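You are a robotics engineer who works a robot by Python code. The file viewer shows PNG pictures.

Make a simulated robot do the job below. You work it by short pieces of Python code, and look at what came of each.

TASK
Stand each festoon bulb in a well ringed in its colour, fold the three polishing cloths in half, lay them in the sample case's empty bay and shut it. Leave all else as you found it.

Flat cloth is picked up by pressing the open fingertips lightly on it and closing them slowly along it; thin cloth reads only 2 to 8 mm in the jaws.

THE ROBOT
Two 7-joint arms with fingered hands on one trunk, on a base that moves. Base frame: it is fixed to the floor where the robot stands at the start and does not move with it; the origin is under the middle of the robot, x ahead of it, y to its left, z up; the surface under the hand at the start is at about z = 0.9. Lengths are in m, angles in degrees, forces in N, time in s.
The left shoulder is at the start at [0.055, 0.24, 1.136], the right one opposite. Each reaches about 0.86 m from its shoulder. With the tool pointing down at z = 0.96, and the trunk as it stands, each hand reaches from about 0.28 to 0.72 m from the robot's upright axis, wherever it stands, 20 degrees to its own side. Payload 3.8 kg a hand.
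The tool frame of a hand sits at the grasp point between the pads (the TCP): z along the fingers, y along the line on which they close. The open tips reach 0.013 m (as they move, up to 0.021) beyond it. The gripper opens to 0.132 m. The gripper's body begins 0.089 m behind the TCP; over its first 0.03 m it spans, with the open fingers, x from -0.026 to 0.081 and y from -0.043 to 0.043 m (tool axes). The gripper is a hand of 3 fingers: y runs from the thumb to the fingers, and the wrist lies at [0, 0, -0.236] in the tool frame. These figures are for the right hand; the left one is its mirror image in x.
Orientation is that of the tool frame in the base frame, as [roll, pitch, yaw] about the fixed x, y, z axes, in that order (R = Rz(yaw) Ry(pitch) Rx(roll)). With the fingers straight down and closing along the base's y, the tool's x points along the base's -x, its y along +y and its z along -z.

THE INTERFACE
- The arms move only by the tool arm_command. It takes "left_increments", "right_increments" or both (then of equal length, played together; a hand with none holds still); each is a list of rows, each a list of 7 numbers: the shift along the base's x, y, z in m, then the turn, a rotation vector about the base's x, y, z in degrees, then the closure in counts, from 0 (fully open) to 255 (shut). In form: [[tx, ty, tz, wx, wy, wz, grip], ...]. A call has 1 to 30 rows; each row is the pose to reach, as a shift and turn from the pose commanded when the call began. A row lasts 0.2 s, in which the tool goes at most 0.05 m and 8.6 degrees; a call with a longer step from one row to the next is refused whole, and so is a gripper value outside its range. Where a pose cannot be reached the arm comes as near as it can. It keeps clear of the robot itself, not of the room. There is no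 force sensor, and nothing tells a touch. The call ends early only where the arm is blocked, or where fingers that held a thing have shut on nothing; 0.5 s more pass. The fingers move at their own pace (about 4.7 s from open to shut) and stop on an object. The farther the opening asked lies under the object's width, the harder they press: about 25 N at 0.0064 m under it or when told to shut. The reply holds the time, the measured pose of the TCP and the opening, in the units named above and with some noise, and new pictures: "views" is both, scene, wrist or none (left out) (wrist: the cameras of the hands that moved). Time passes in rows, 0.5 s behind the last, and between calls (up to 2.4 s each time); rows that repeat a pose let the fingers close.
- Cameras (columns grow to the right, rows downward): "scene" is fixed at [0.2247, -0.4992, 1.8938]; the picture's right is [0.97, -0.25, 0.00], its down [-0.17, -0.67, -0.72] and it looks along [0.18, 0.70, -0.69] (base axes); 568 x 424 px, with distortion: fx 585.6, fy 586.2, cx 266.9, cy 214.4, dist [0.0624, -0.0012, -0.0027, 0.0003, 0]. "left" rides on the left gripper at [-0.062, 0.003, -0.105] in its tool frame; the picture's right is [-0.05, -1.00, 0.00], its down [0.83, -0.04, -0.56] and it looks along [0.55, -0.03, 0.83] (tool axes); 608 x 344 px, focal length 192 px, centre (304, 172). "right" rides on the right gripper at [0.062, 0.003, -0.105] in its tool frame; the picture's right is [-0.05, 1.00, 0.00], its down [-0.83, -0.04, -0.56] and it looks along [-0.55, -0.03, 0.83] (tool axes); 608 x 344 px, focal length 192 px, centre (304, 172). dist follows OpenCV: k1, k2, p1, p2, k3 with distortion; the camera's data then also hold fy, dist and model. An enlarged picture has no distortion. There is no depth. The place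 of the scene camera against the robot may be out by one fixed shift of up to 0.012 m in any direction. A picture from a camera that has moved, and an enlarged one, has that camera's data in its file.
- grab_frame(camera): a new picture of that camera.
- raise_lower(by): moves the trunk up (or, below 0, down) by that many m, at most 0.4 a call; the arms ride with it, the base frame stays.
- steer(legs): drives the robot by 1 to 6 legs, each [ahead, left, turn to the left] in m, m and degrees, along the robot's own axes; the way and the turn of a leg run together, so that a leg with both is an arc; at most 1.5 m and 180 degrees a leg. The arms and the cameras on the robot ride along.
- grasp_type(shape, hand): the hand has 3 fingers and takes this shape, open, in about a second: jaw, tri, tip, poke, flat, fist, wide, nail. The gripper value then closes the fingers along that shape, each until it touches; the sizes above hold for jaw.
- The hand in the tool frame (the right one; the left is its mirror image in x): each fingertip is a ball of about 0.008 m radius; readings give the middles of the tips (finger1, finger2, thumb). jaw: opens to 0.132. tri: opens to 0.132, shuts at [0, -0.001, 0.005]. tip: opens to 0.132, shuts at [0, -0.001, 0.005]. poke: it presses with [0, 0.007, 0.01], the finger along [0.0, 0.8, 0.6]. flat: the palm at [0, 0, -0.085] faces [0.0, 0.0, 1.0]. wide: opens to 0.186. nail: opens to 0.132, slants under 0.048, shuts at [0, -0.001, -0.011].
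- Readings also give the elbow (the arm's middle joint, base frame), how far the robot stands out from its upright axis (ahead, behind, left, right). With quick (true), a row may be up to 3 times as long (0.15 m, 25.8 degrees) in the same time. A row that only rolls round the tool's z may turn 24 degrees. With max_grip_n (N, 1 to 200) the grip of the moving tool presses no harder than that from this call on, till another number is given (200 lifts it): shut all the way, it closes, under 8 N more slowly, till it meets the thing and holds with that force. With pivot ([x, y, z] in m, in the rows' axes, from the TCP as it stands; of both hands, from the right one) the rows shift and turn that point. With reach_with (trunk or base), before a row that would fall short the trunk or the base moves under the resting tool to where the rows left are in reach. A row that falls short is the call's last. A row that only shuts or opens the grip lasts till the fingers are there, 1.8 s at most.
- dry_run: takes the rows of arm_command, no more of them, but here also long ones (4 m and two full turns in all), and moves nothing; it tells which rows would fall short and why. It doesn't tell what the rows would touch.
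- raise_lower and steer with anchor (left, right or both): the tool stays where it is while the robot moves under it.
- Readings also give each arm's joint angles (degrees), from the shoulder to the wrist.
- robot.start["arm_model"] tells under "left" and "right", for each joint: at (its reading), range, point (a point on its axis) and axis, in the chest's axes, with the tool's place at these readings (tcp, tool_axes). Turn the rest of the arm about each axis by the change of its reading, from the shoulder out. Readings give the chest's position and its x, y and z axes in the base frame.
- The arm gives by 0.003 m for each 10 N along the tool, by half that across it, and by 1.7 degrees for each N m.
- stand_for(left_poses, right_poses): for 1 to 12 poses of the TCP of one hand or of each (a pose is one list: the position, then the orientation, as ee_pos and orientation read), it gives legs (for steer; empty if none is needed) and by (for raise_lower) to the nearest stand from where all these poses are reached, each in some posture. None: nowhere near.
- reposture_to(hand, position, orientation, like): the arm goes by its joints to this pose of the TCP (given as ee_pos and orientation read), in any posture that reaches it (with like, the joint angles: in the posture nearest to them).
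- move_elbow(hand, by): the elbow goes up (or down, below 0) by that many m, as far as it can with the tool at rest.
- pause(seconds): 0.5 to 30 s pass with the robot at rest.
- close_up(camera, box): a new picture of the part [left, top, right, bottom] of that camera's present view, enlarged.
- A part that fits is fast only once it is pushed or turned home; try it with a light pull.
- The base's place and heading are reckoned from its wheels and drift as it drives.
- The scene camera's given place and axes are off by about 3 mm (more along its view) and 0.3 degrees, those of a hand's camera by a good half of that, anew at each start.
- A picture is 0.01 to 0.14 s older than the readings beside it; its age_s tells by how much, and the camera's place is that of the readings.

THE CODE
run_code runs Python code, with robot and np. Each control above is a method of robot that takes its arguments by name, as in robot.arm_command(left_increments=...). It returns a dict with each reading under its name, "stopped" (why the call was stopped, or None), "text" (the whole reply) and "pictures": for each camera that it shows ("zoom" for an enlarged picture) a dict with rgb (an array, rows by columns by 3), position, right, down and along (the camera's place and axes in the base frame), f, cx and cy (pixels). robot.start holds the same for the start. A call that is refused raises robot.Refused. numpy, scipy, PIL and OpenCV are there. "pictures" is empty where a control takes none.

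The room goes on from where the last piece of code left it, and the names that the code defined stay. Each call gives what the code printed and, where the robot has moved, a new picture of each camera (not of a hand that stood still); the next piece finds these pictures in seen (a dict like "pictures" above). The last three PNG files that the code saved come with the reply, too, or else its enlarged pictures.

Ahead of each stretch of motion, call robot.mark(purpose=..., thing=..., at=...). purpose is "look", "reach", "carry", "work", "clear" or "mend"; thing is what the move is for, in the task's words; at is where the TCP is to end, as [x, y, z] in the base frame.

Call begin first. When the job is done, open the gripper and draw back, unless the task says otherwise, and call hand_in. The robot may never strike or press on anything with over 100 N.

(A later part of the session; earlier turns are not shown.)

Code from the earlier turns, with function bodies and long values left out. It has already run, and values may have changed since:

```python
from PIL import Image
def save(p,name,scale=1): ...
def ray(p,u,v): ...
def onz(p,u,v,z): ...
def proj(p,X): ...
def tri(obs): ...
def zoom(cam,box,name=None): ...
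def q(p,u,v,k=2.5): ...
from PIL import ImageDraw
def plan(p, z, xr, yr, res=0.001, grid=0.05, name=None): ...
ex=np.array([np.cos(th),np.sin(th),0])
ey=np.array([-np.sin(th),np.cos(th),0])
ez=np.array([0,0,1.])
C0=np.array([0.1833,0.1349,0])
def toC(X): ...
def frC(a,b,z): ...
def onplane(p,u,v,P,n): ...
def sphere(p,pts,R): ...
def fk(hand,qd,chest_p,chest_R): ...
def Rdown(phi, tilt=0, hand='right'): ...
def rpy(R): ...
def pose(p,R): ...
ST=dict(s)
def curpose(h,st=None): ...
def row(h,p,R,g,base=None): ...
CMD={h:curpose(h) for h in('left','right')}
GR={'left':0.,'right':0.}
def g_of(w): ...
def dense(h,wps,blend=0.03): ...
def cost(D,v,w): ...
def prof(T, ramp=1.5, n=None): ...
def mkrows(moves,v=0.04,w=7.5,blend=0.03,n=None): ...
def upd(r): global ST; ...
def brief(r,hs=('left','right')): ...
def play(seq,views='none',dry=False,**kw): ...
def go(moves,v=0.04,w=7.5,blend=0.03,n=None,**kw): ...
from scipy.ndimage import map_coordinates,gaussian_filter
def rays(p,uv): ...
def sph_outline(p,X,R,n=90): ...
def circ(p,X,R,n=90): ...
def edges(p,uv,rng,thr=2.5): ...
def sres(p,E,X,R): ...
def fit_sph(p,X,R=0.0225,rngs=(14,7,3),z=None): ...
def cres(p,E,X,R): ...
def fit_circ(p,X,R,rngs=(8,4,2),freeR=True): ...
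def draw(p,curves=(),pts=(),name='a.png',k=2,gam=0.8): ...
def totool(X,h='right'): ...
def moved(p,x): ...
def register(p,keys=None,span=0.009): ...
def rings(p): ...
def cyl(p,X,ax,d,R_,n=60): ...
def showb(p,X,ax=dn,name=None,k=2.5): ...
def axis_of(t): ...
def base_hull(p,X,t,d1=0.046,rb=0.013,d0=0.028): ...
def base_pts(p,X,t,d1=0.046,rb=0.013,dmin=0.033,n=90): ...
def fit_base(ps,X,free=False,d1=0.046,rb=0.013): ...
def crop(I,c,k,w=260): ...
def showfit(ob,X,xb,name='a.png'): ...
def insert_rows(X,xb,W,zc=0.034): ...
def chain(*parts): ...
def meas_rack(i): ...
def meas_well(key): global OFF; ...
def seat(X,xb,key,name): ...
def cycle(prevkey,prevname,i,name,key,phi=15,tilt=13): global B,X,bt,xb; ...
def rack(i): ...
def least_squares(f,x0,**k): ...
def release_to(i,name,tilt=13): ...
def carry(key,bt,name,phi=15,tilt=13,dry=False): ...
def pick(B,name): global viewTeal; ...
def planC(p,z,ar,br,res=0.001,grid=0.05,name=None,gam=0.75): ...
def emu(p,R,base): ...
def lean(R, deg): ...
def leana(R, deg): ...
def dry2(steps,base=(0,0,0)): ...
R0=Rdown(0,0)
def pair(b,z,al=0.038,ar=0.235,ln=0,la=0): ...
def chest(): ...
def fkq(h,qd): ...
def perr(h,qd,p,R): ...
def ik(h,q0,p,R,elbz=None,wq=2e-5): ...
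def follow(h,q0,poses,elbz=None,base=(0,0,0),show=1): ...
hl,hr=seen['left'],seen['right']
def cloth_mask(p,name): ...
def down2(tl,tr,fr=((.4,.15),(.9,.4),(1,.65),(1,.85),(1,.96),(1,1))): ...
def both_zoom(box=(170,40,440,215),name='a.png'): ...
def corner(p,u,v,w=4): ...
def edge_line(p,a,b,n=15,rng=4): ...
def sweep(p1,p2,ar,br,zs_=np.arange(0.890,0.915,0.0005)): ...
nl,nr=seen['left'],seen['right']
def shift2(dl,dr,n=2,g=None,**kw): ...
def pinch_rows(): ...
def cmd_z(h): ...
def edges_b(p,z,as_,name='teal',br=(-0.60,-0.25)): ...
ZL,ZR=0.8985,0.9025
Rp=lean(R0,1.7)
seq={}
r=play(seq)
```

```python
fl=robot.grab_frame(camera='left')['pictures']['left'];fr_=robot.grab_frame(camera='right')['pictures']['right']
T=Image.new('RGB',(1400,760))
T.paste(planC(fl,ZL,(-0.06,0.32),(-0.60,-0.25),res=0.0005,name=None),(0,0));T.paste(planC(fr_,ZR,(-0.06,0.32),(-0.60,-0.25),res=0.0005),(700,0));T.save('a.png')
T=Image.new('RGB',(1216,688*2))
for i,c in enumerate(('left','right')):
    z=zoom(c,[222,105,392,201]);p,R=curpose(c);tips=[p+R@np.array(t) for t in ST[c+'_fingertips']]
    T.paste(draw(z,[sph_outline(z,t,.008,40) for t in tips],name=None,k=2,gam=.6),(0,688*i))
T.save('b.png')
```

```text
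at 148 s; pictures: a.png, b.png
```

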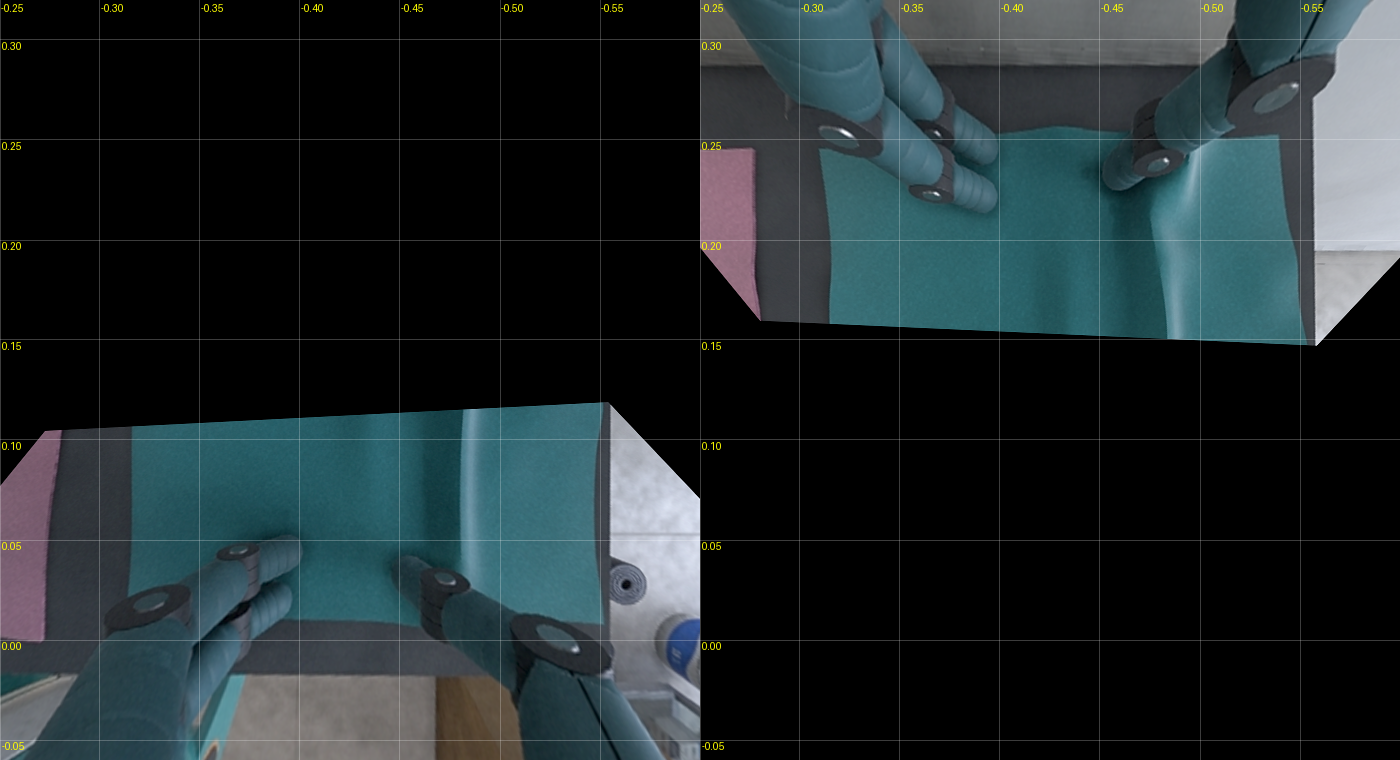

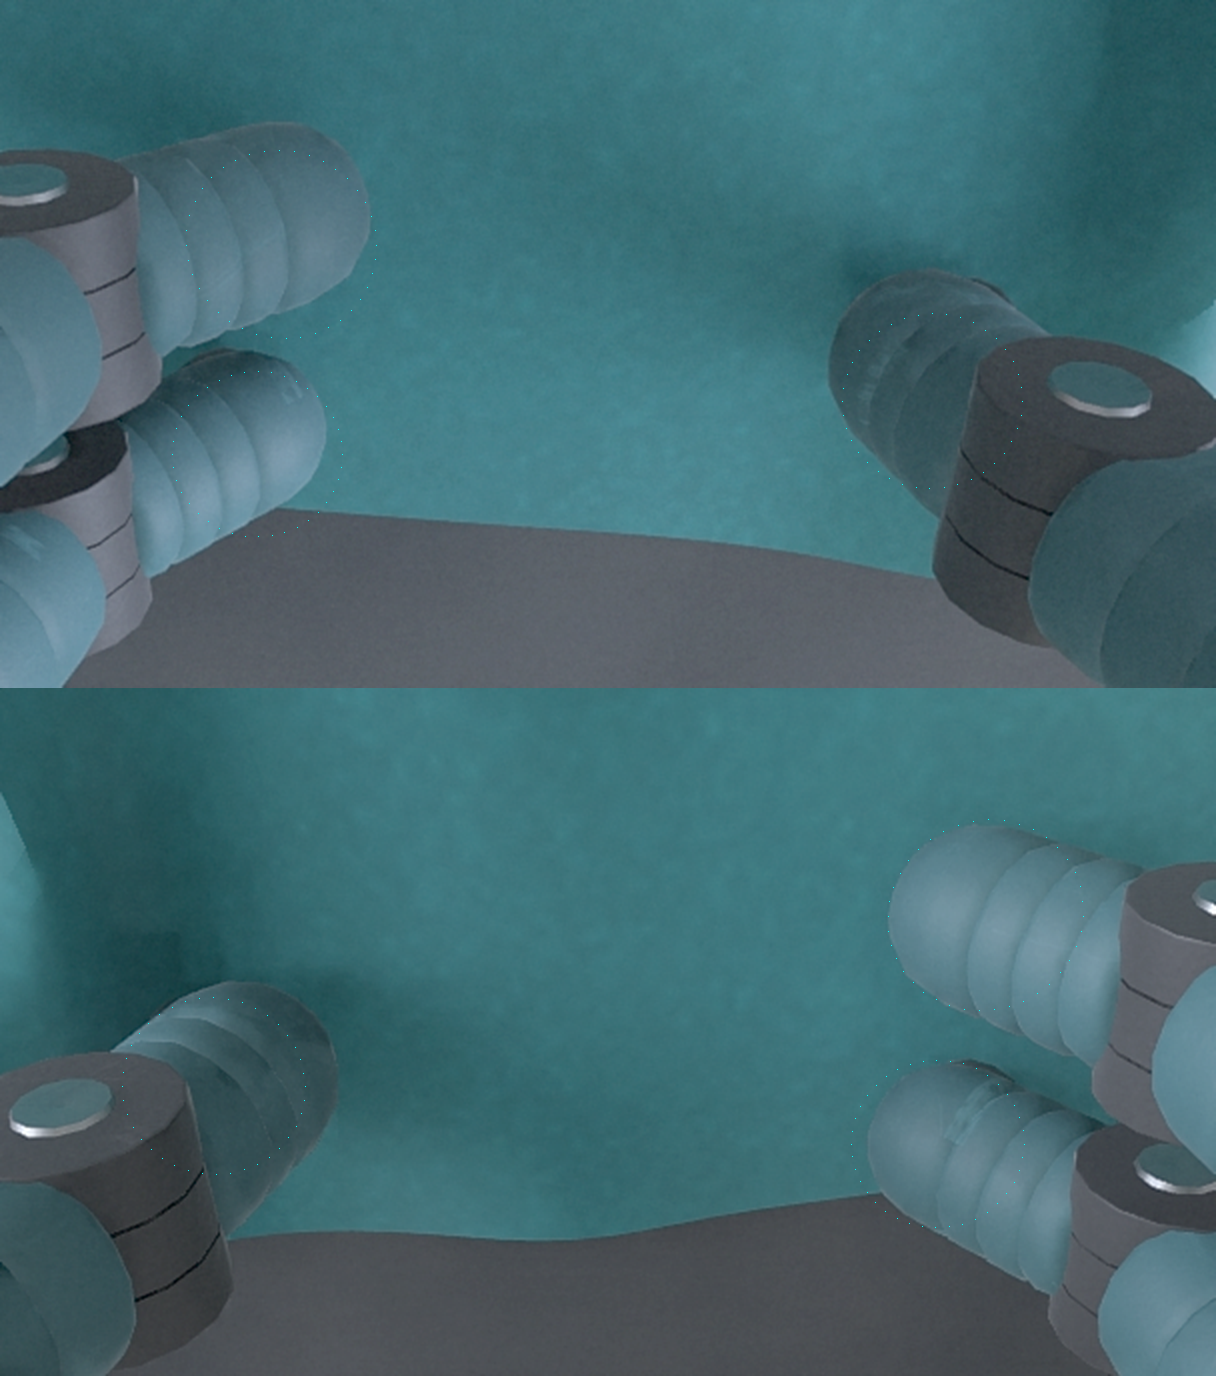

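```python
for h in('left','right'): CMD[h]=curpose(h);GR[h]=g_of(0.045)
robot.mark(purpose='mend',thing='teal polishing cloth',at=frC(0.230,-0.429,0.945).tolist())
Rp=lean(R0,0.5);GW=g_of(0.118)
seq={}
for h,t in(('left',frC(0.033,-0.4315,0.944)),('right',frC(0.230,-0.429,0.948))):
    p0,R=CMD[h]
    seq[h]=[(p0+[0,0,.008],R,GR[h]),(p0+[0,0,.02],Rp,GR[h]),(t,Rp,g_of(0.055)),(t,Rp,g_of(0.09)),(t,Rp,GW)]
r=play(seq)
def plan2(br,zl=None,zr=None,name='a.png',ar=(-0.06,0.32)):
    fl=robot.grab_frame(camera='left')['pictures']['left'];fr_=robot.grab_frame(camera='right')['pictures']['right']
    a=planC(fl,zl or ZL,ar,br,res=0.0005);b=planC(fr_,zr or ZR,ar,br,res=0.0005)
    T=Image.new('RGB',(a.width*2,a.height));T.paste(a,(0,0));T.paste(b,(a.width,0));T.save(name);return fl,fr_
fl,fr_=plan2((-0.60,-0.25))
print(np.array(edges_b(fl,ZL,(0.03,0.06,0.09))).tolist(),np.array(edges_b(fr_,ZR,(0.17,0.2,0.22))).tolist())
```

```text
left t 150.6 [ 0.2426 -0.2942  0.9426] err mm [ 0.2 -0.4 -1.4] deg 0.2 w 0.1181 q [130.7, -13.6, -76.6, 63.2, -76.2, 84.1, 16.6] elb [0.281, -0.0001, 1.204]
right t 150.6 [ 0.4378 -0.2807  0.9461] err mm [-1.1 -1.3 -1.9] deg 0.3 w 0.1177 q [104.7, 85.6, -83.5, 115.9, 101.4, -80.4, -41.4] elb [0.2351, -0.5, 1.2243]
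[[0.03, -0.5498, -0.3186], [0.06, -0.5476, -0.315], [0.09, -0.5482, -0.3148]] [[0.17, -0.5488, -0.3148], [0.2, -0.5462, -0.3148], [0.22, -0.5426, -0.3138]]
at 151 s; pictures: scene, right, left, a.png
```

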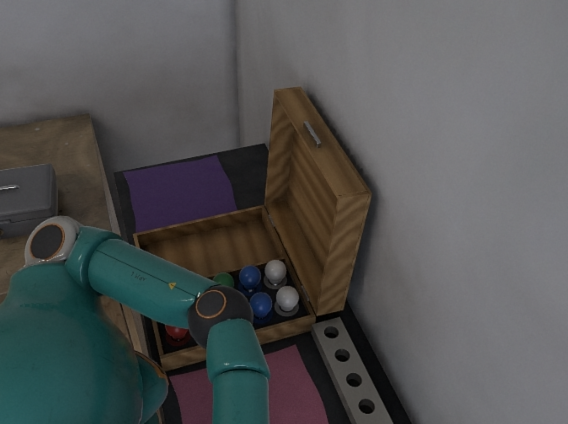

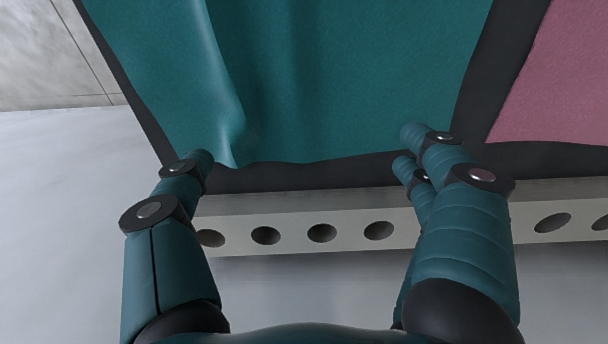

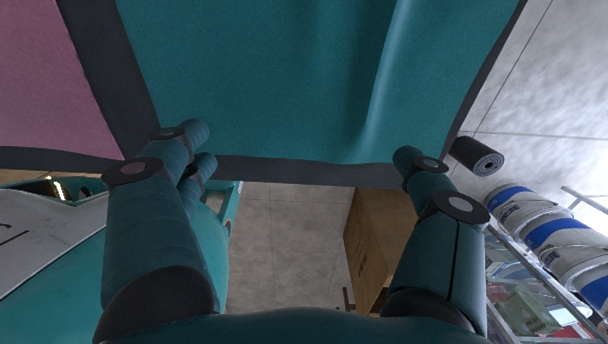

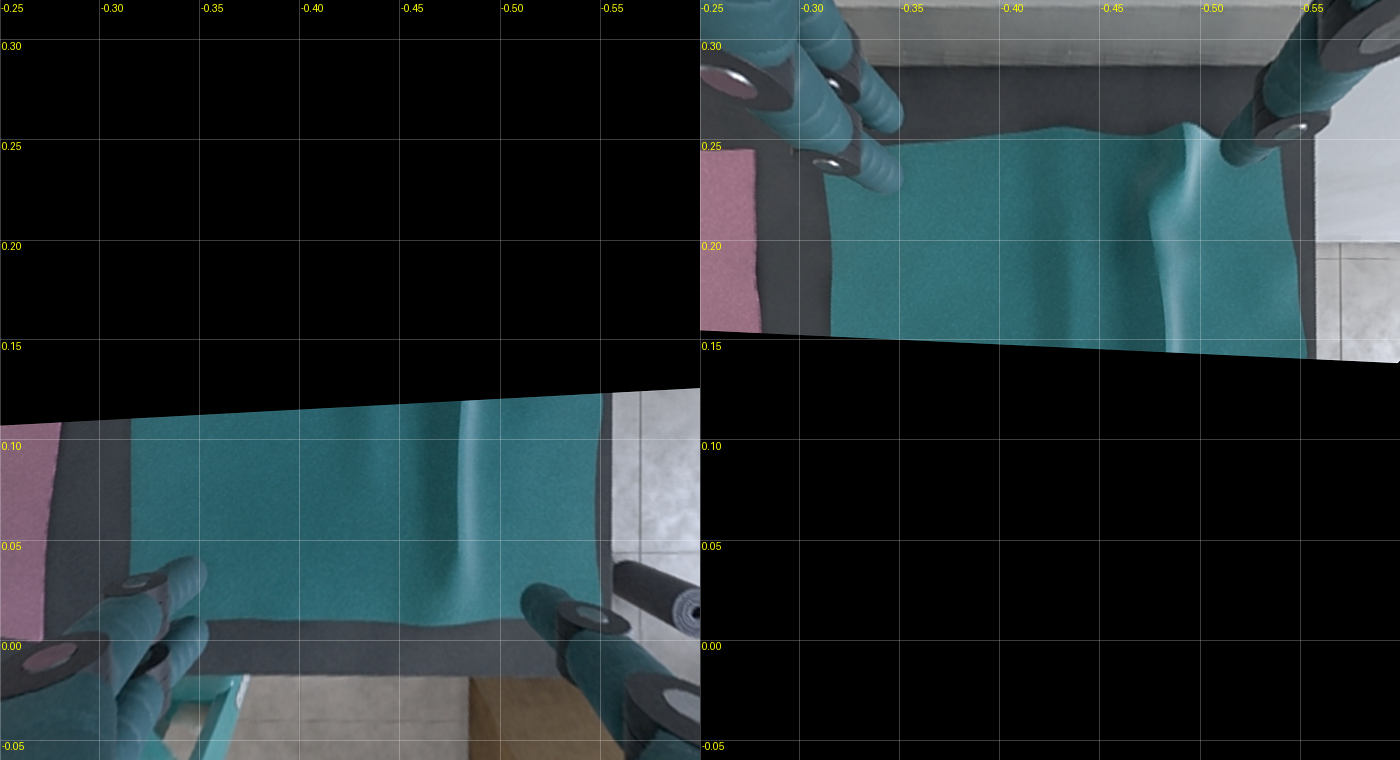

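```python
def resync(hs=('left','right')):
    for h in hs: CMD[h]=curpose(h)
resync()
def play_through(seq,maxtry=4,**kw):
    import re
    for t in range(maxtry):
        a={h+'_increments':[row(h,*x,base=CMD[h]) for x in L] for h,L in seq.items()}
        r=robot.arm_command(views='none',**a,**kw);upd(r)
        st=r.get('stopped')
        if not st:
            for h,L in seq.items(): CMD[h]=(np.array(L[-1][0]),L[-1][1]);GR[h]=L[-1][2]
            break
        print('stop:',st,r['left_gripper_width'],r['right_gripper_width'])
        k=int(re.search(r'row (\d+)',st).group(1))
        for h,L in seq.items(): CMD[h]=curpose(h);GR[h]=L[k-1][2]
        if 'held thing' not in st: break
        seq={h:L[k-1:] for h,L in seq.items()}
    brief(r,list(seq));return r
robot.mark(purpose='work',thing='teal polishing cloth',at=frC(0.230,-0.428,0.914).tolist())
tl,tr=frC(0.033,-0.4315,0.9085),frC(0.230,-0.428,0.9125)
seq=down2(tl,tr,((1,.35),(1,.7),(1,.92),(1,1)))
for h in seq:
    seq[h]=[(p,Rp,g) for p,R,g in seq[h]];p=seq[h][-1][0]
    seq[h]+=[(p,Rp,g_of(w)) for w in np.linspace(0.118,0.075,10)[1:]]
r=play_through(seq);print(r['left_fingertips'],r['right_fingertips'])
fl,fr_=plan2((-0.60,-0.25))
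print(np.array(edges_b(fl,ZL,(0.06,0.09))).tolist(),np.array(edges_b(fr_,ZR,(0.17,0.2))).tolist())
```

```text
left t 158.6 [ 0.2411 -0.294   0.91  ] err mm [-1.3 -0.2  1.5] deg 0.2 w 0.0792 q [127.9, -15.4, -79.6, 62.7, -77.8, 81.7, 16.6] elb [0.2811, -0.0038, 1.187]
right t 158.6 [ 0.4393 -0.2766  0.9149] err mm [0.5 1.8 2.4] deg 0.3 w 0.0356 q [101.3, 83.8, -84.6, 116.4, 97.3, -76.9, -39.7] elb [0.2429, -0.4972, 1.2109]
[[-0.0121, 0.0473, 0.0047], [0.0114, 0.0478, 0.0048], [-0.0004, -0.0501, 0.0048]] [[0.0121, 0.0244, 0.0057], [-0.012, 0.0243, 0.0029], [-0.0004, -0.0233, 0.003]]
[[0.06, -0.5132, -0.3356], [0.09, -0.512, -0.338]] [[0.17, -0.5042, -0.35], [0.2, -0.4968, -0.3554]]
at 159 s; pictures: scene, right, left, a.png
```

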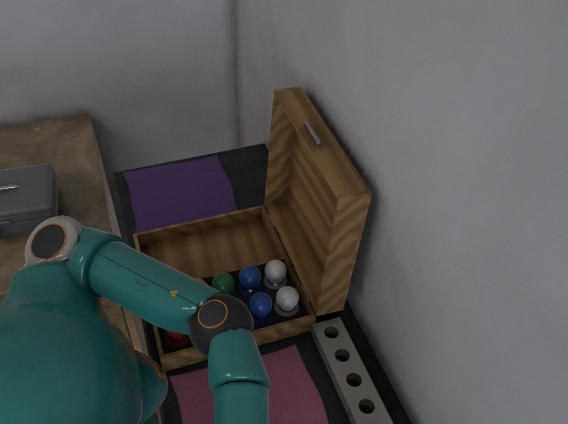

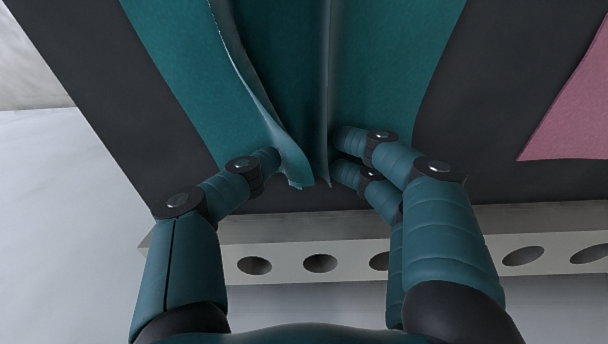

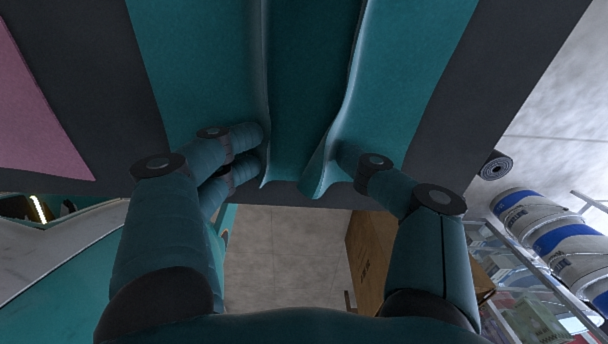

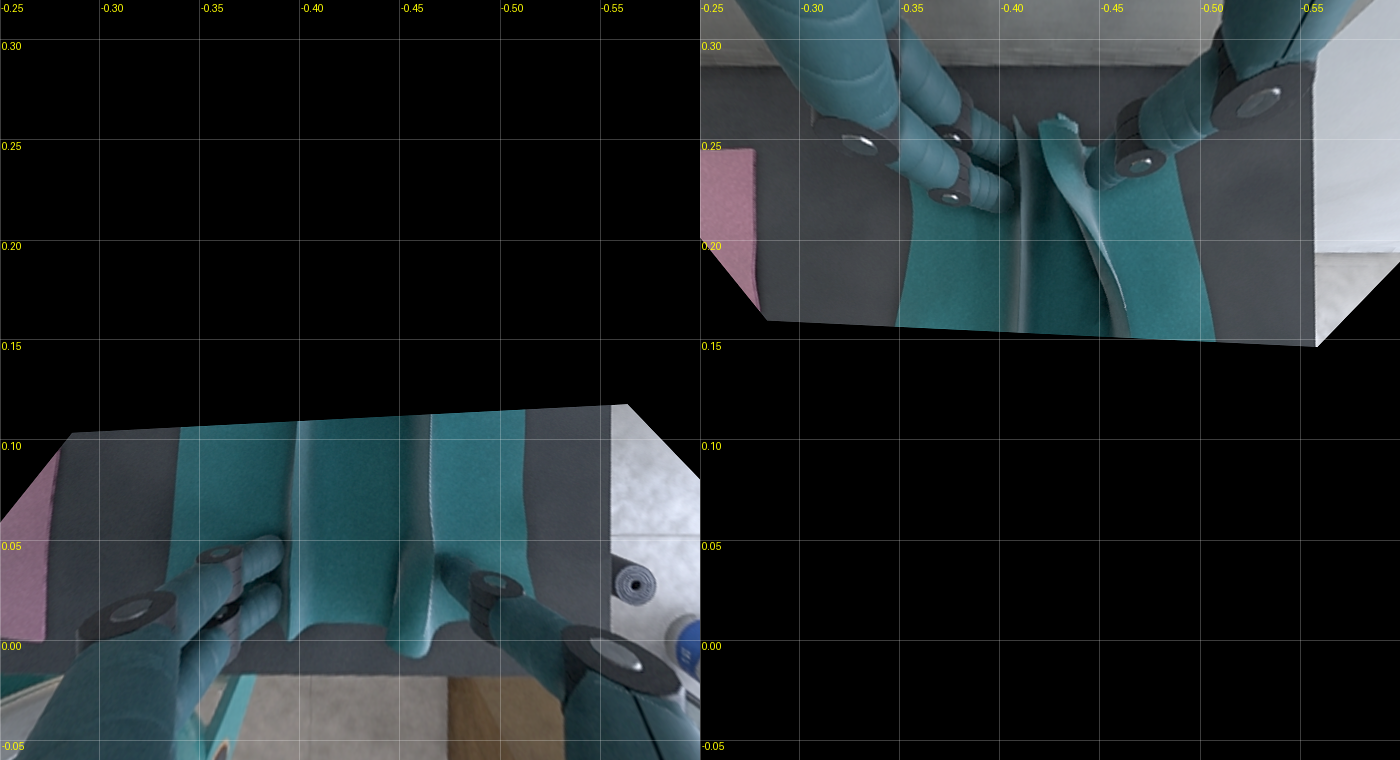

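```python
import time
r=robot.grab_frame(camera='left');print(r['text'][:900])
zz=both_zoom((190,70,420,215),name='a.png')
```

```text
taken
at 159 s; pictures: a.png
```

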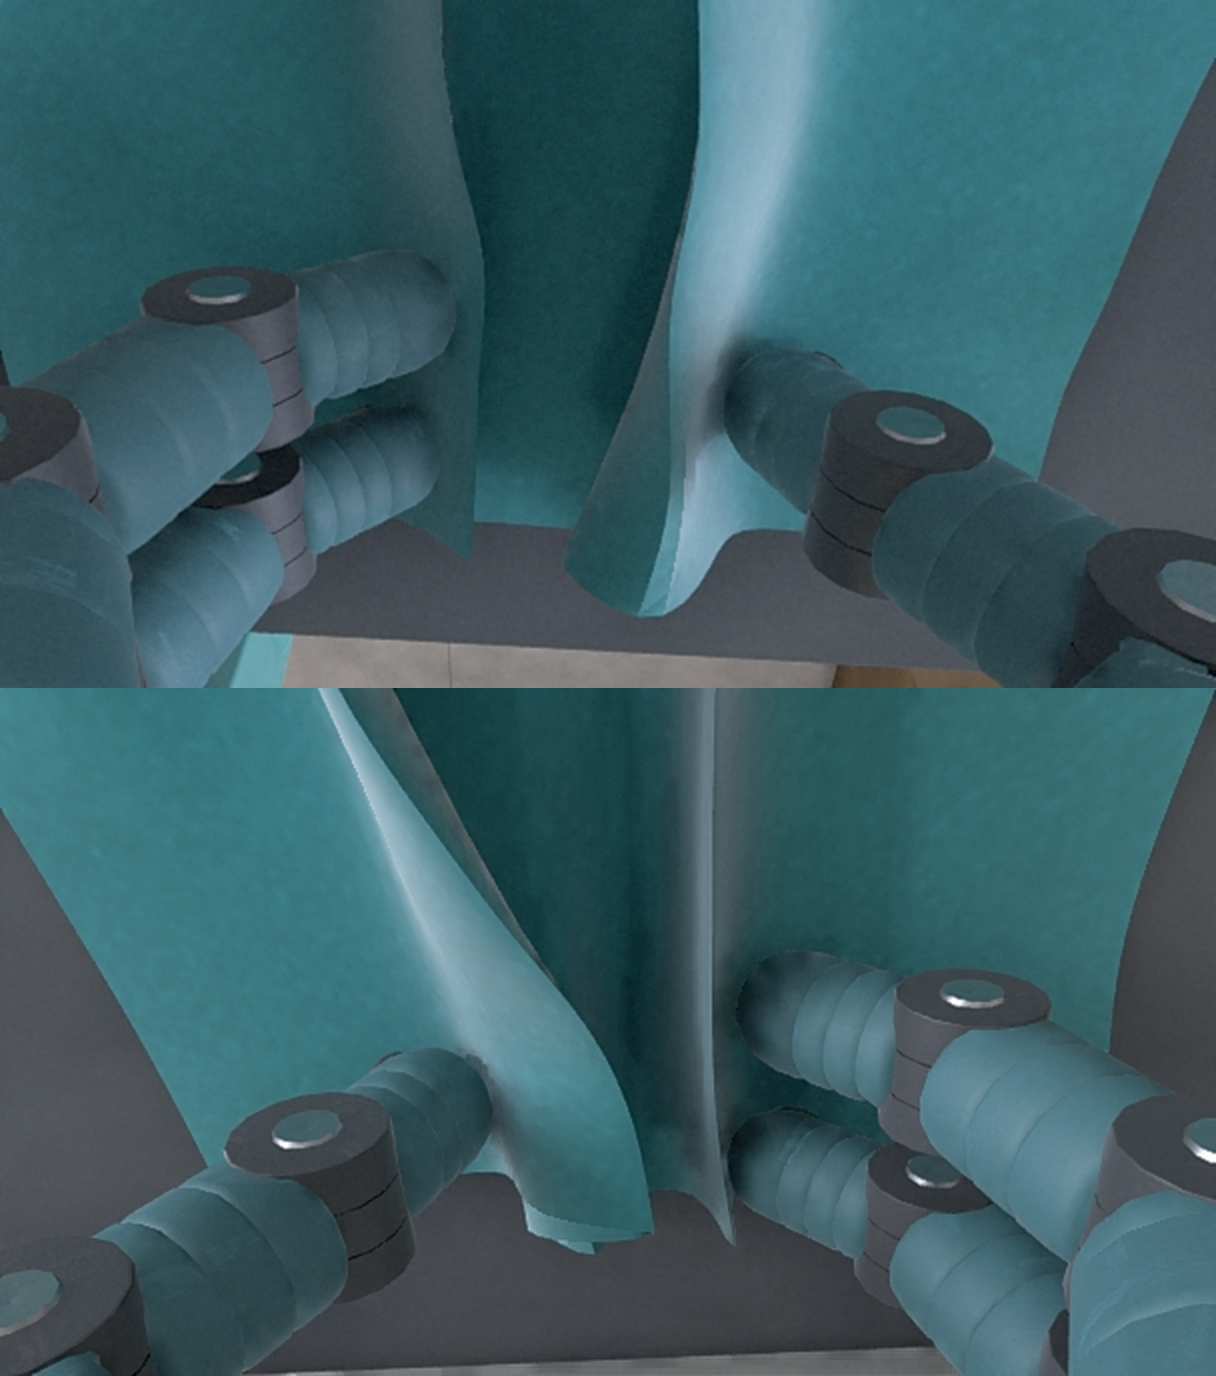

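```python
robot.mark(purpose='mend',thing='teal polishing cloth',at=CMD['right'][0].tolist())
t0=time.time()
seq={'left':[(CMD['left'][0],Rp,g_of(w)) for w in np.linspace(0.08,0.128,5)],'right':[(CMD['right'][0],Rp,g_of(w)) for w in np.linspace(0.08,0.132,5)]}
r=play_through(seq);print(r['left_fingertips'],r['right_fingertips'],time.time()-t0)
fl,fr_=plan2((-0.60,-0.25))
print(np.array(edges_b(fl,ZL,(0.06,0.09))).tolist(),np.array(edges_b(fr_,ZR,(0.17,0.2))).tolist())
```

```text
left t 162.5 [ 0.2423 -0.293   0.9098] err mm [-0.1  0.8  1.3] deg 0.2 w 0.1285 q [127.7, -14.9, -79.7, 63.5, -78.0, 81.2, 17.0] elb [0.2829, -0.0022, 1.1868]
right t 162.5 [ 0.4394 -0.2768  0.9137] err mm [0.6 1.6 1.2] deg 0.5 w 0.132 q [101.3, 83.7, -84.7, 116.4, 97.1, -77.0, -39.6] elb [0.244, -0.497, 1.2113]
[[-0.0131, 0.0724, 0.0047], [0.0115, 0.0726, 0.0053], [0.0003, -0.0744, 0.0037]] [[0.0123, 0.0761, 0.005], [-0.0124, 0.0756, 0.0048], [-0.0007, -0.0773, 0.0042]] 3.6867470741271973
[[0.06, -0.524, -0.3228], [0.09, -0.5166, -0.3266]] [[0.17, -0.505, -0.3292], [0.2, -0.5182, -0.3322]]
at 162 s; pictures: scene, right, left, a.png
```

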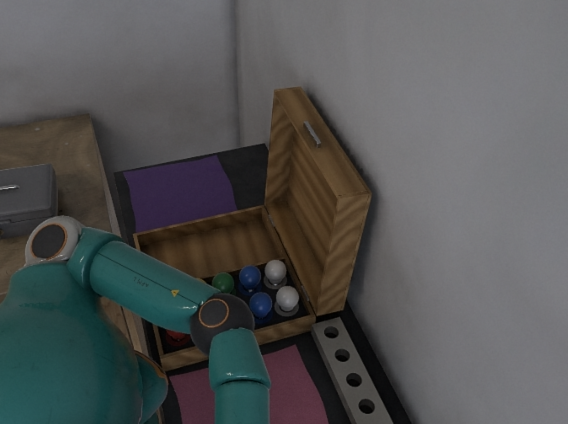

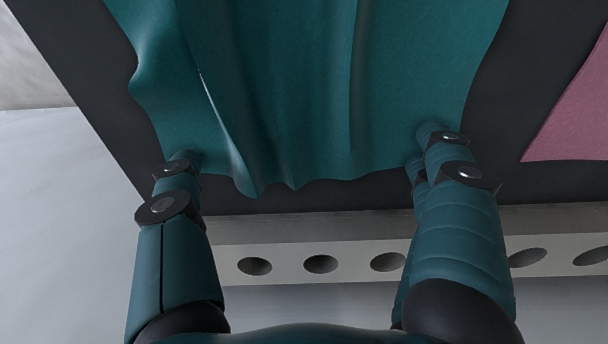

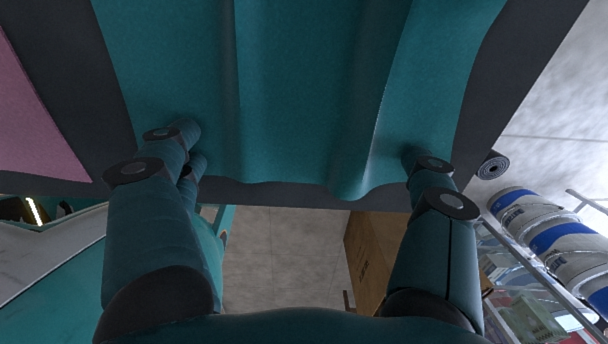

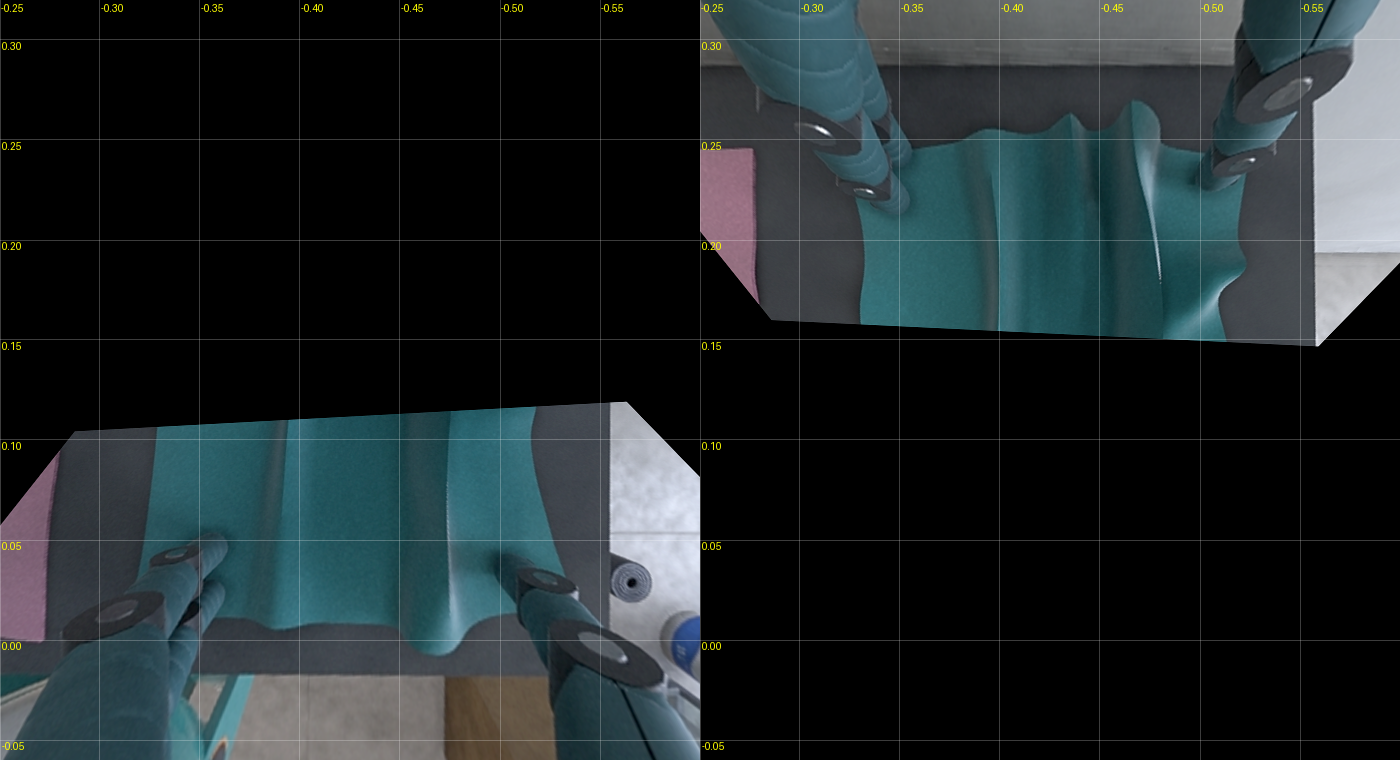

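```python
zz={c:zoom(c,[170,120,440,230]) for c in('left','right')}
T=Image.new('RGB',(1520,1100))
for i,c in enumerate(('left','right')):
    I=draw(zz[c],name=None,k=2.5,gam=.6).crop((0,200,1520,750));d=ImageDraw.Draw(I)
    for u in range(0,1520,100): d.line([(u,0),(u,8)],fill=(255,255,0));d.text((u+2,8),str(u),fill=(255,255,0))
    T.paste(I,(0,550*i))
T.save('a.png')
```

```text
at 162 s; pictures: a.png
```

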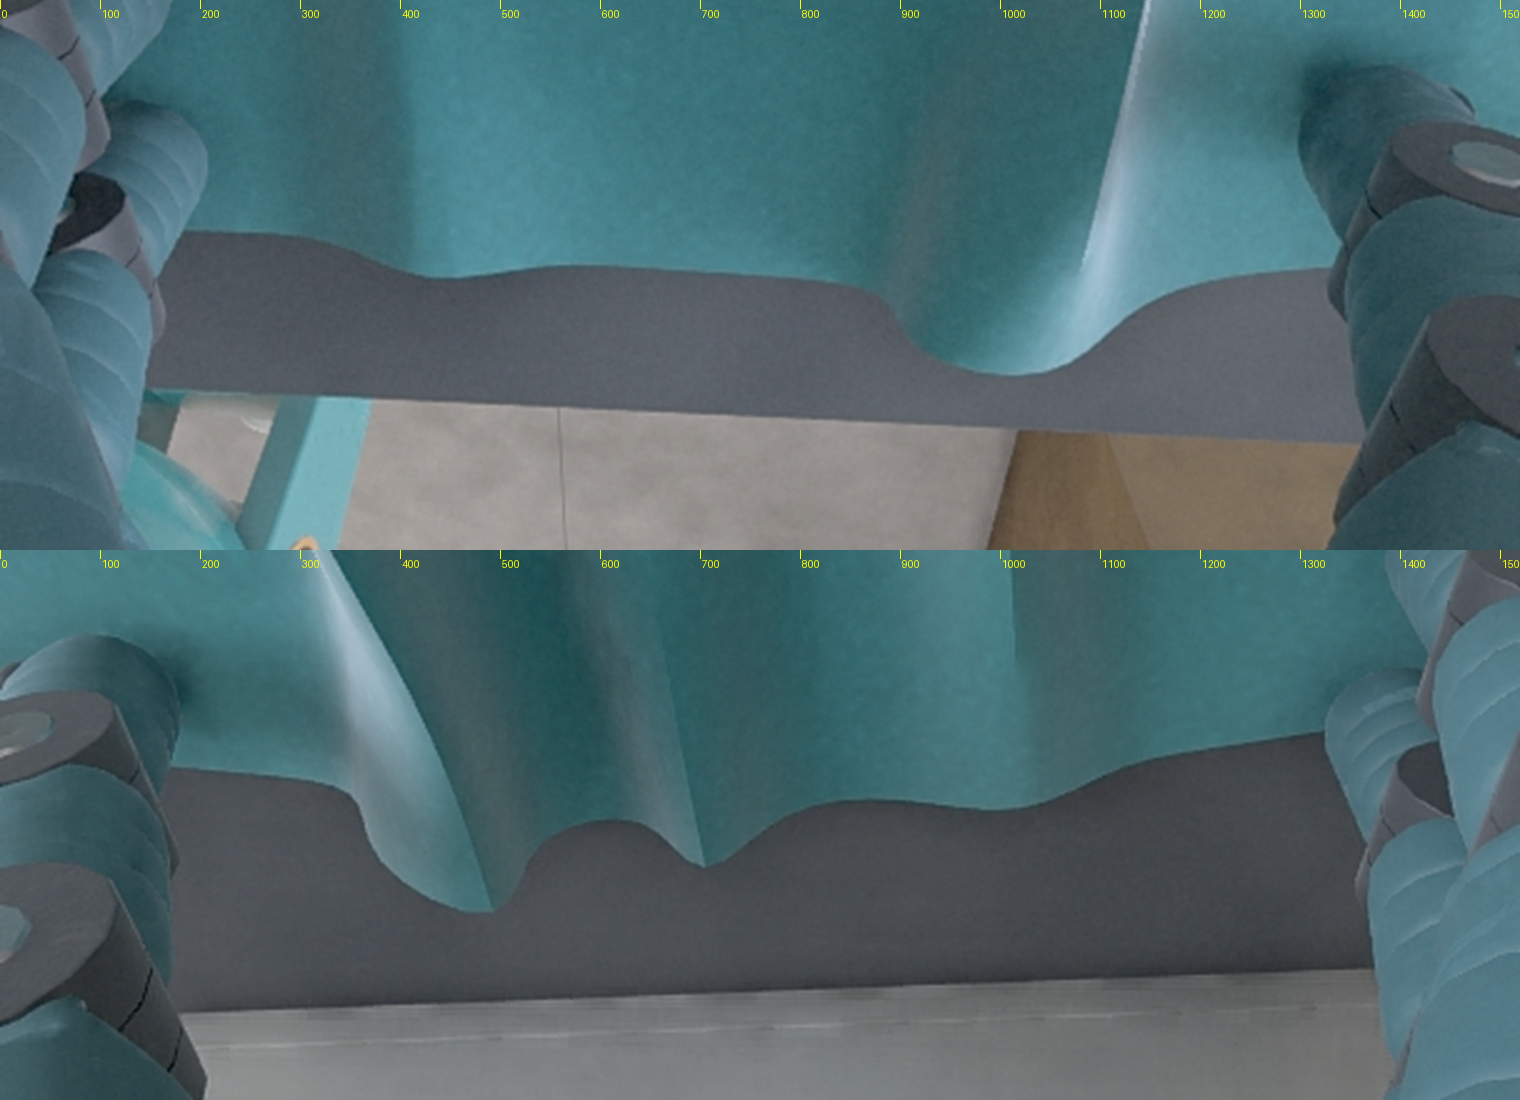

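```python
Lp=[(185,231),(290,235),(350,252),(400,270),(440,278),(500,273),(580,265),(700,271),(820,281),(875,292),(895,320),(920,350),(960,369),(1010,376),(1060,367),(1100,342),(1150,304),(1210,282),(1325,268)]
Rp_=[(1325,733),(1200,750),(1130,767),(1080,790),(1040,804),(995,811),(930,805),(865,800),(815,807),(770,830),(740,853),(707,867),(680,853),(650,828),(612,819),(570,828),(540,845),(522,878),(492,912),(450,907),(410,887),(378,857),(358,803),(330,786),(260,774),(175,767)]
for c,pts,off,afun,z0 in(('left',Lp,0,lambda b:0.0105,ZL),('right',Rp_,550,lambda b:np.interp(b,[-0.5,-0.45,-0.41,-0.36],[0.243,0.2505,0.2515,0.2455]),ZR)):
    out=[]
    for u,v in pts:
        uu,vv=(u+.5)/2.5-.5,(v-off+200+.5)/2.5-.5;b=toC(onz(zz[c],uu,vv,z0))[1]
        out.append(toC(onplane(zz[c],uu,vv,C0+afun(b)*ex,ex)))
    out=np.array(out);S=np.r_[0,np.cumsum(np.linalg.norm(np.diff(out,axis=0),axis=1))]
    print(c,[(round(o[1],3),round((o[2]-z0)*1000),round(s_,3)) for o,s_ in zip(out.tolist(),S.tolist())])
```

```text
left [(-0.357, -1, 0.0), (-0.37, -1, 0.014), (-0.379, 2, 0.023), (-0.386, 6, 0.031), (-0.392, 7, 0.037), (-0.399, 5, 0.044), (-0.409, 3, 0.054), (-0.424, 3, 0.07), (-0.44, 4, 0.085), (-0.447, 6, 0.093), (-0.449, 11, 0.099), (-0.452, 17, 0.105), (-0.456, 20, 0.11), (-0.462, 21, 0.116), (-0.468, 19, 0.123), (-0.474, 14, 0.13), (-0.483, 6, 0.142), (-0.493, 0, 0.154), (-0.51, -4, 0.172)]
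right [(-0.356, 1, 0.0), (-0.371, 2, 0.016), (-0.38, 3, 0.025), (-0.387, 7, 0.033), (-0.392, 9, 0.038), (-0.398, 9, 0.044), (-0.405, 5, 0.052), (-0.413, 3, 0.06), (-0.42, 4, 0.067), (-0.425, 9, 0.074), (-0.429, 13, 0.08), (-0.433, 16, 0.085), (-0.436, 13, 0.089), (-0.44, 8, 0.095), (-0.445, 6, 0.101), (-0.45, 8, 0.106), (-0.453, 12, 0.111), (-0.454, 19, 0.118), (-0.456, 25, 0.125), (-0.461, 25, 0.13), (-0.466, 23, 0.135), (-0.471, 17, 0.142), (-0.476, 7, 0.155), (-0.481, 3, 0.16), (-0.49, 2, 0.17), (-0.501, 1, 0.18)]
at 162 s; pictures: none, as the robot has not moved
```

```python
robot.mark(purpose='mend',thing='teal polishing cloth',at=frC(0.230,-0.431,0.914).tolist())
GN=g_of(0.015)
seq={}
for h,t in(('left',frC(0.033,-0.427,0.9087)),('right',frC(0.230,-0.431,0.9127))):
    p0,R=CMD[h];up=t+[0,0,0.036]
    seq[h]=[(p0+[0,0,.01],R,GR[h]),(p0+[0,0,.028],R,GR[h]),(up,R,g_of(0.11)),(up,R,g_of(0.065)),(up,R,GN),(t+[0,0,.024],R,GN),(t+[0,0,.012],R,GN),(t+[0,0,.004],R,GN),(t,R,GN)]+[(t,R,g_of(w)) for w in(0.027,0.039,0.05)]
r=play_through(seq);print(r['left_fingertips'],r['right_fingertips'])
fl,fr_=plan2((-0.60,-0.25))
print(np.array(edges_b(fl,ZL,(0.06,0.09))).tolist(),np.array(edges_b(fr_,ZR,(0.17,0.2))).tolist())
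zz=both_zoom((170,70,440,223),name='b.png')
```

```text
left t 169.2 [ 0.242  -0.2896  0.9105] err mm [-0.1 -0.3  1.8] deg 0.2 w 0.0438 q [127.8, -14.2, -79.7, 64.7, -77.9, 81.5, 17.5] elb [0.286, 0.001, 1.188]
right t 169.2 [ 0.4397 -0.2817  0.9145] err mm [ 0.7 -0.3  1.8] deg 0.5 w 0.0444 q [102.2, 84.4, -85.7, 116.3, 97.4, -76.8, -40.2] elb [0.241, -0.498, 1.213]
[[-0.0119, 0.0276, 0.0046], [0.0124, 0.0296, 0.0058], [-0.0002, -0.0284, 0.0026]] [[0.0124, 0.0285, 0.0039], [-0.0117, 0.0288, 0.0039], [0.0001, -0.0307, 0.0041]]
[[0.06, -0.5244, -0.3316], [0.09, -0.5178, -0.3308]] [[0.17, -0.5094, -0.3298], [0.2, -0.5198, -0.3318]]
at 170 s; pictures: scene, right, left, a.png, b.png
```

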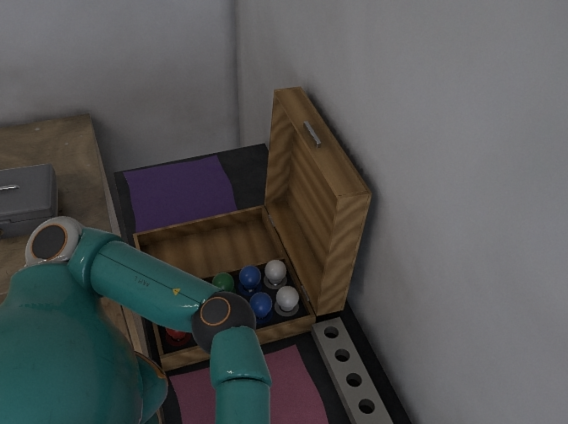

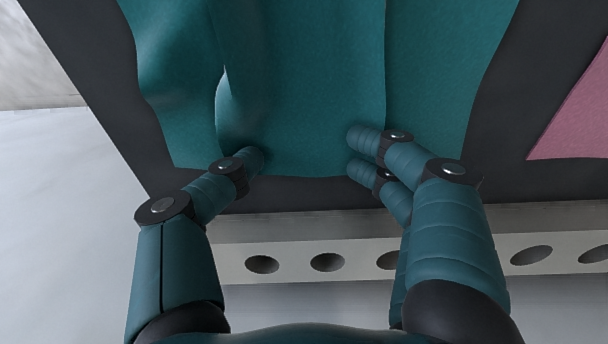

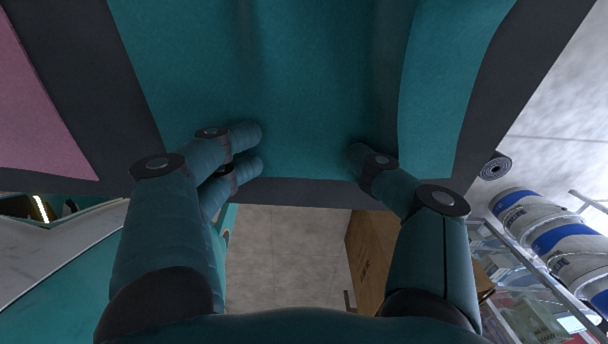

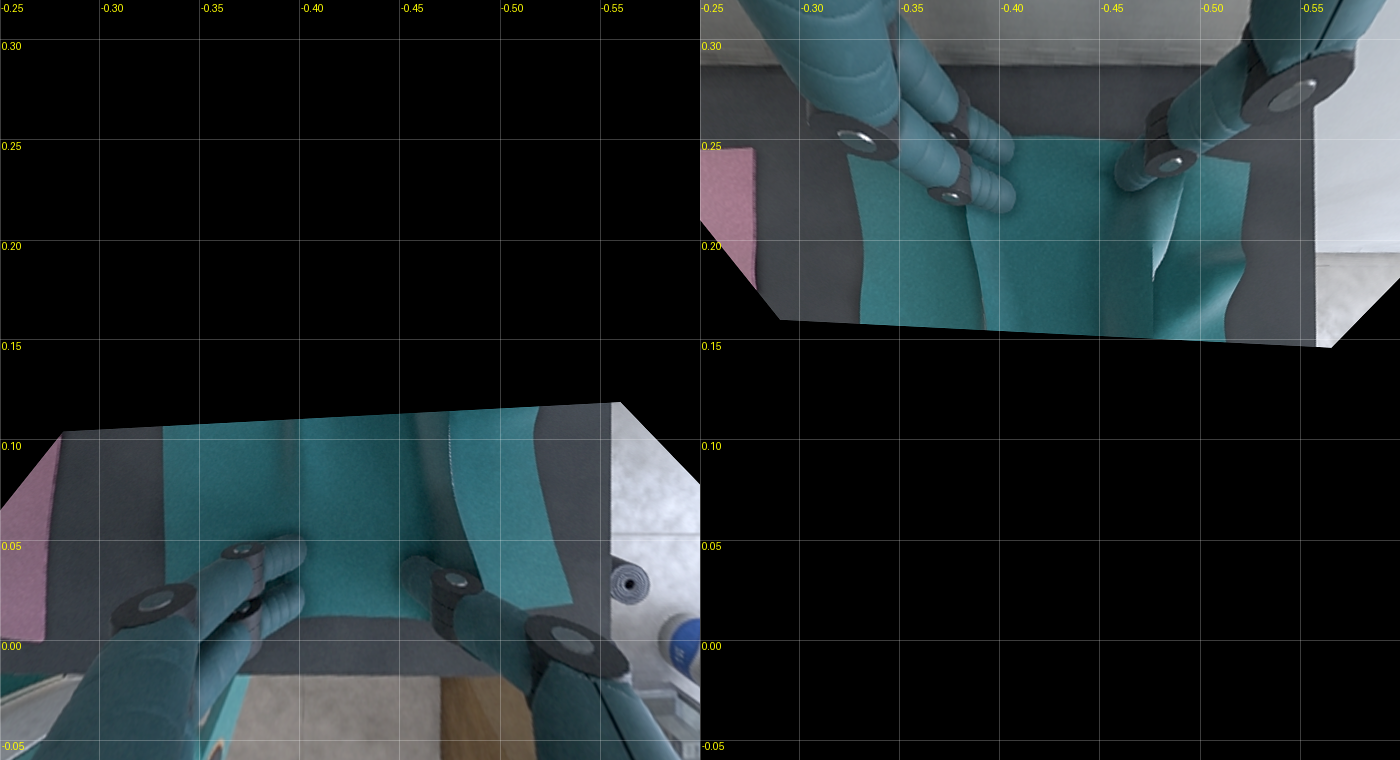

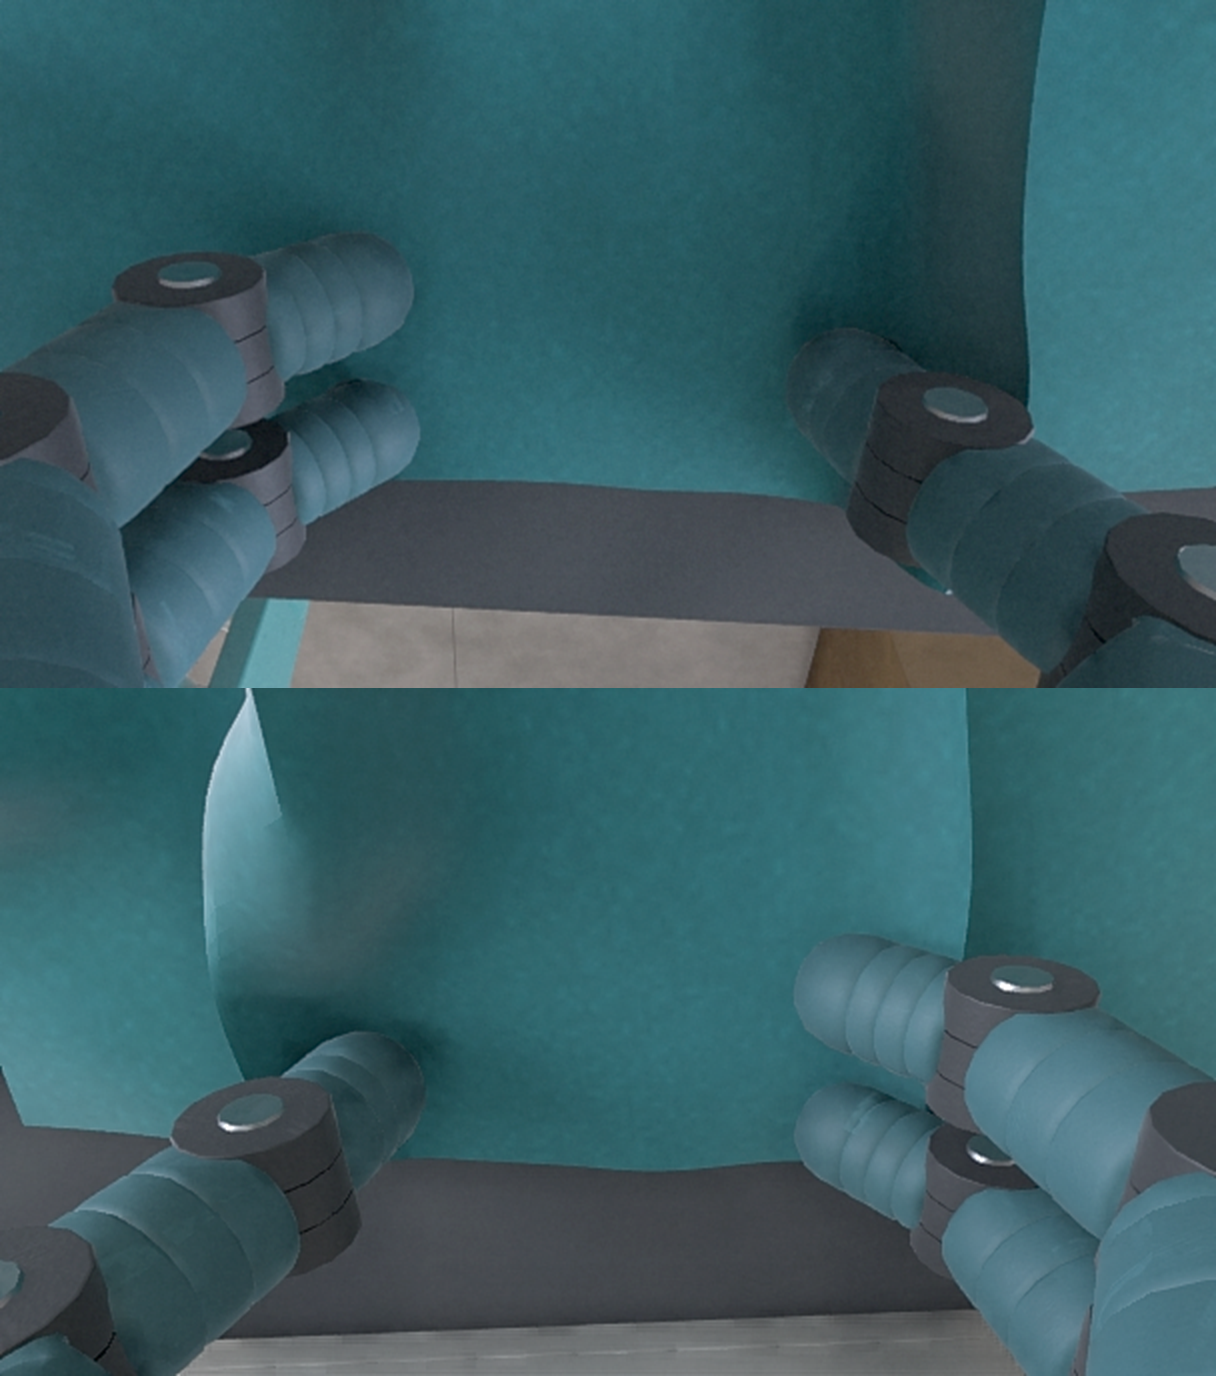

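```python
robot.mark(purpose='work',thing='teal polishing cloth',at=CMD['right'][0].tolist())
pl,Rl=CMD['left'];pr,Rr=CMD['right'];tl=frC(0.033,-0.445,0.945)
ws=np.linspace(0.05,0.014,8)[1:]
seq={'right':[(pr,Rr,GR['right'])]*2+[(pr,Rr,g_of(w)) for w in ws]+[(pr,Rr,255)],
     'left':[(pl+[0,0,.012],Rl,GR['left']),(pl+[0,0,.03],Rl,GR['left'])]+[(tl,Rl,g_of(0.04))]*8}
r=play_through(seq);print(r['left_fingertips'],r['right_fingertips'])
fl,fr_=plan2((-0.60,-0.25))
print(np.array(edges_b(fl,ZL,(0.06,0.09))).tolist(),np.array(edges_b(fr_,ZR,(0.17,0.2))).tolist())
zz=both_zoom((170,70,440,223),name='b.png')
```

```text
right t 206.0 [ 0.4399 -0.2809  0.9155] err mm [0.9 0.5 2.8] deg 0.4 w 0.0495 q [102.3, 84.4, -85.6, 116.3, 97.7, -76.7, -40.4] elb [0.241, -0.498, 1.213]
left t 206.0 [ 0.2427 -0.307   0.945 ] err mm [-0.5  0.3  0. ] deg 0.2 w 0.0396 q [132.1, -16.7, -75.8, 57.1, -75.7, 85.3, 13.9] elb [0.268, -0.013, 1.2022]
[[-0.0119, 0.0276, 0.0046], [0.0118, 0.0282, 0.0053], [-0.0001, -0.0295, 0.0044]] [[0.0119, 0.0343, 0.0064], [-0.0121, 0.0331, 0.0067], [0.0002, -0.0342, 0.0042]]
[[0.06, -0.5242, -0.3308], [0.09, -0.5182, -0.3306]] [[0.17, -0.514, -0.3294], [0.2, -0.5194, -0.3314]]
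at 206 s; pictures: scene, right, left, a.png, b.png
```

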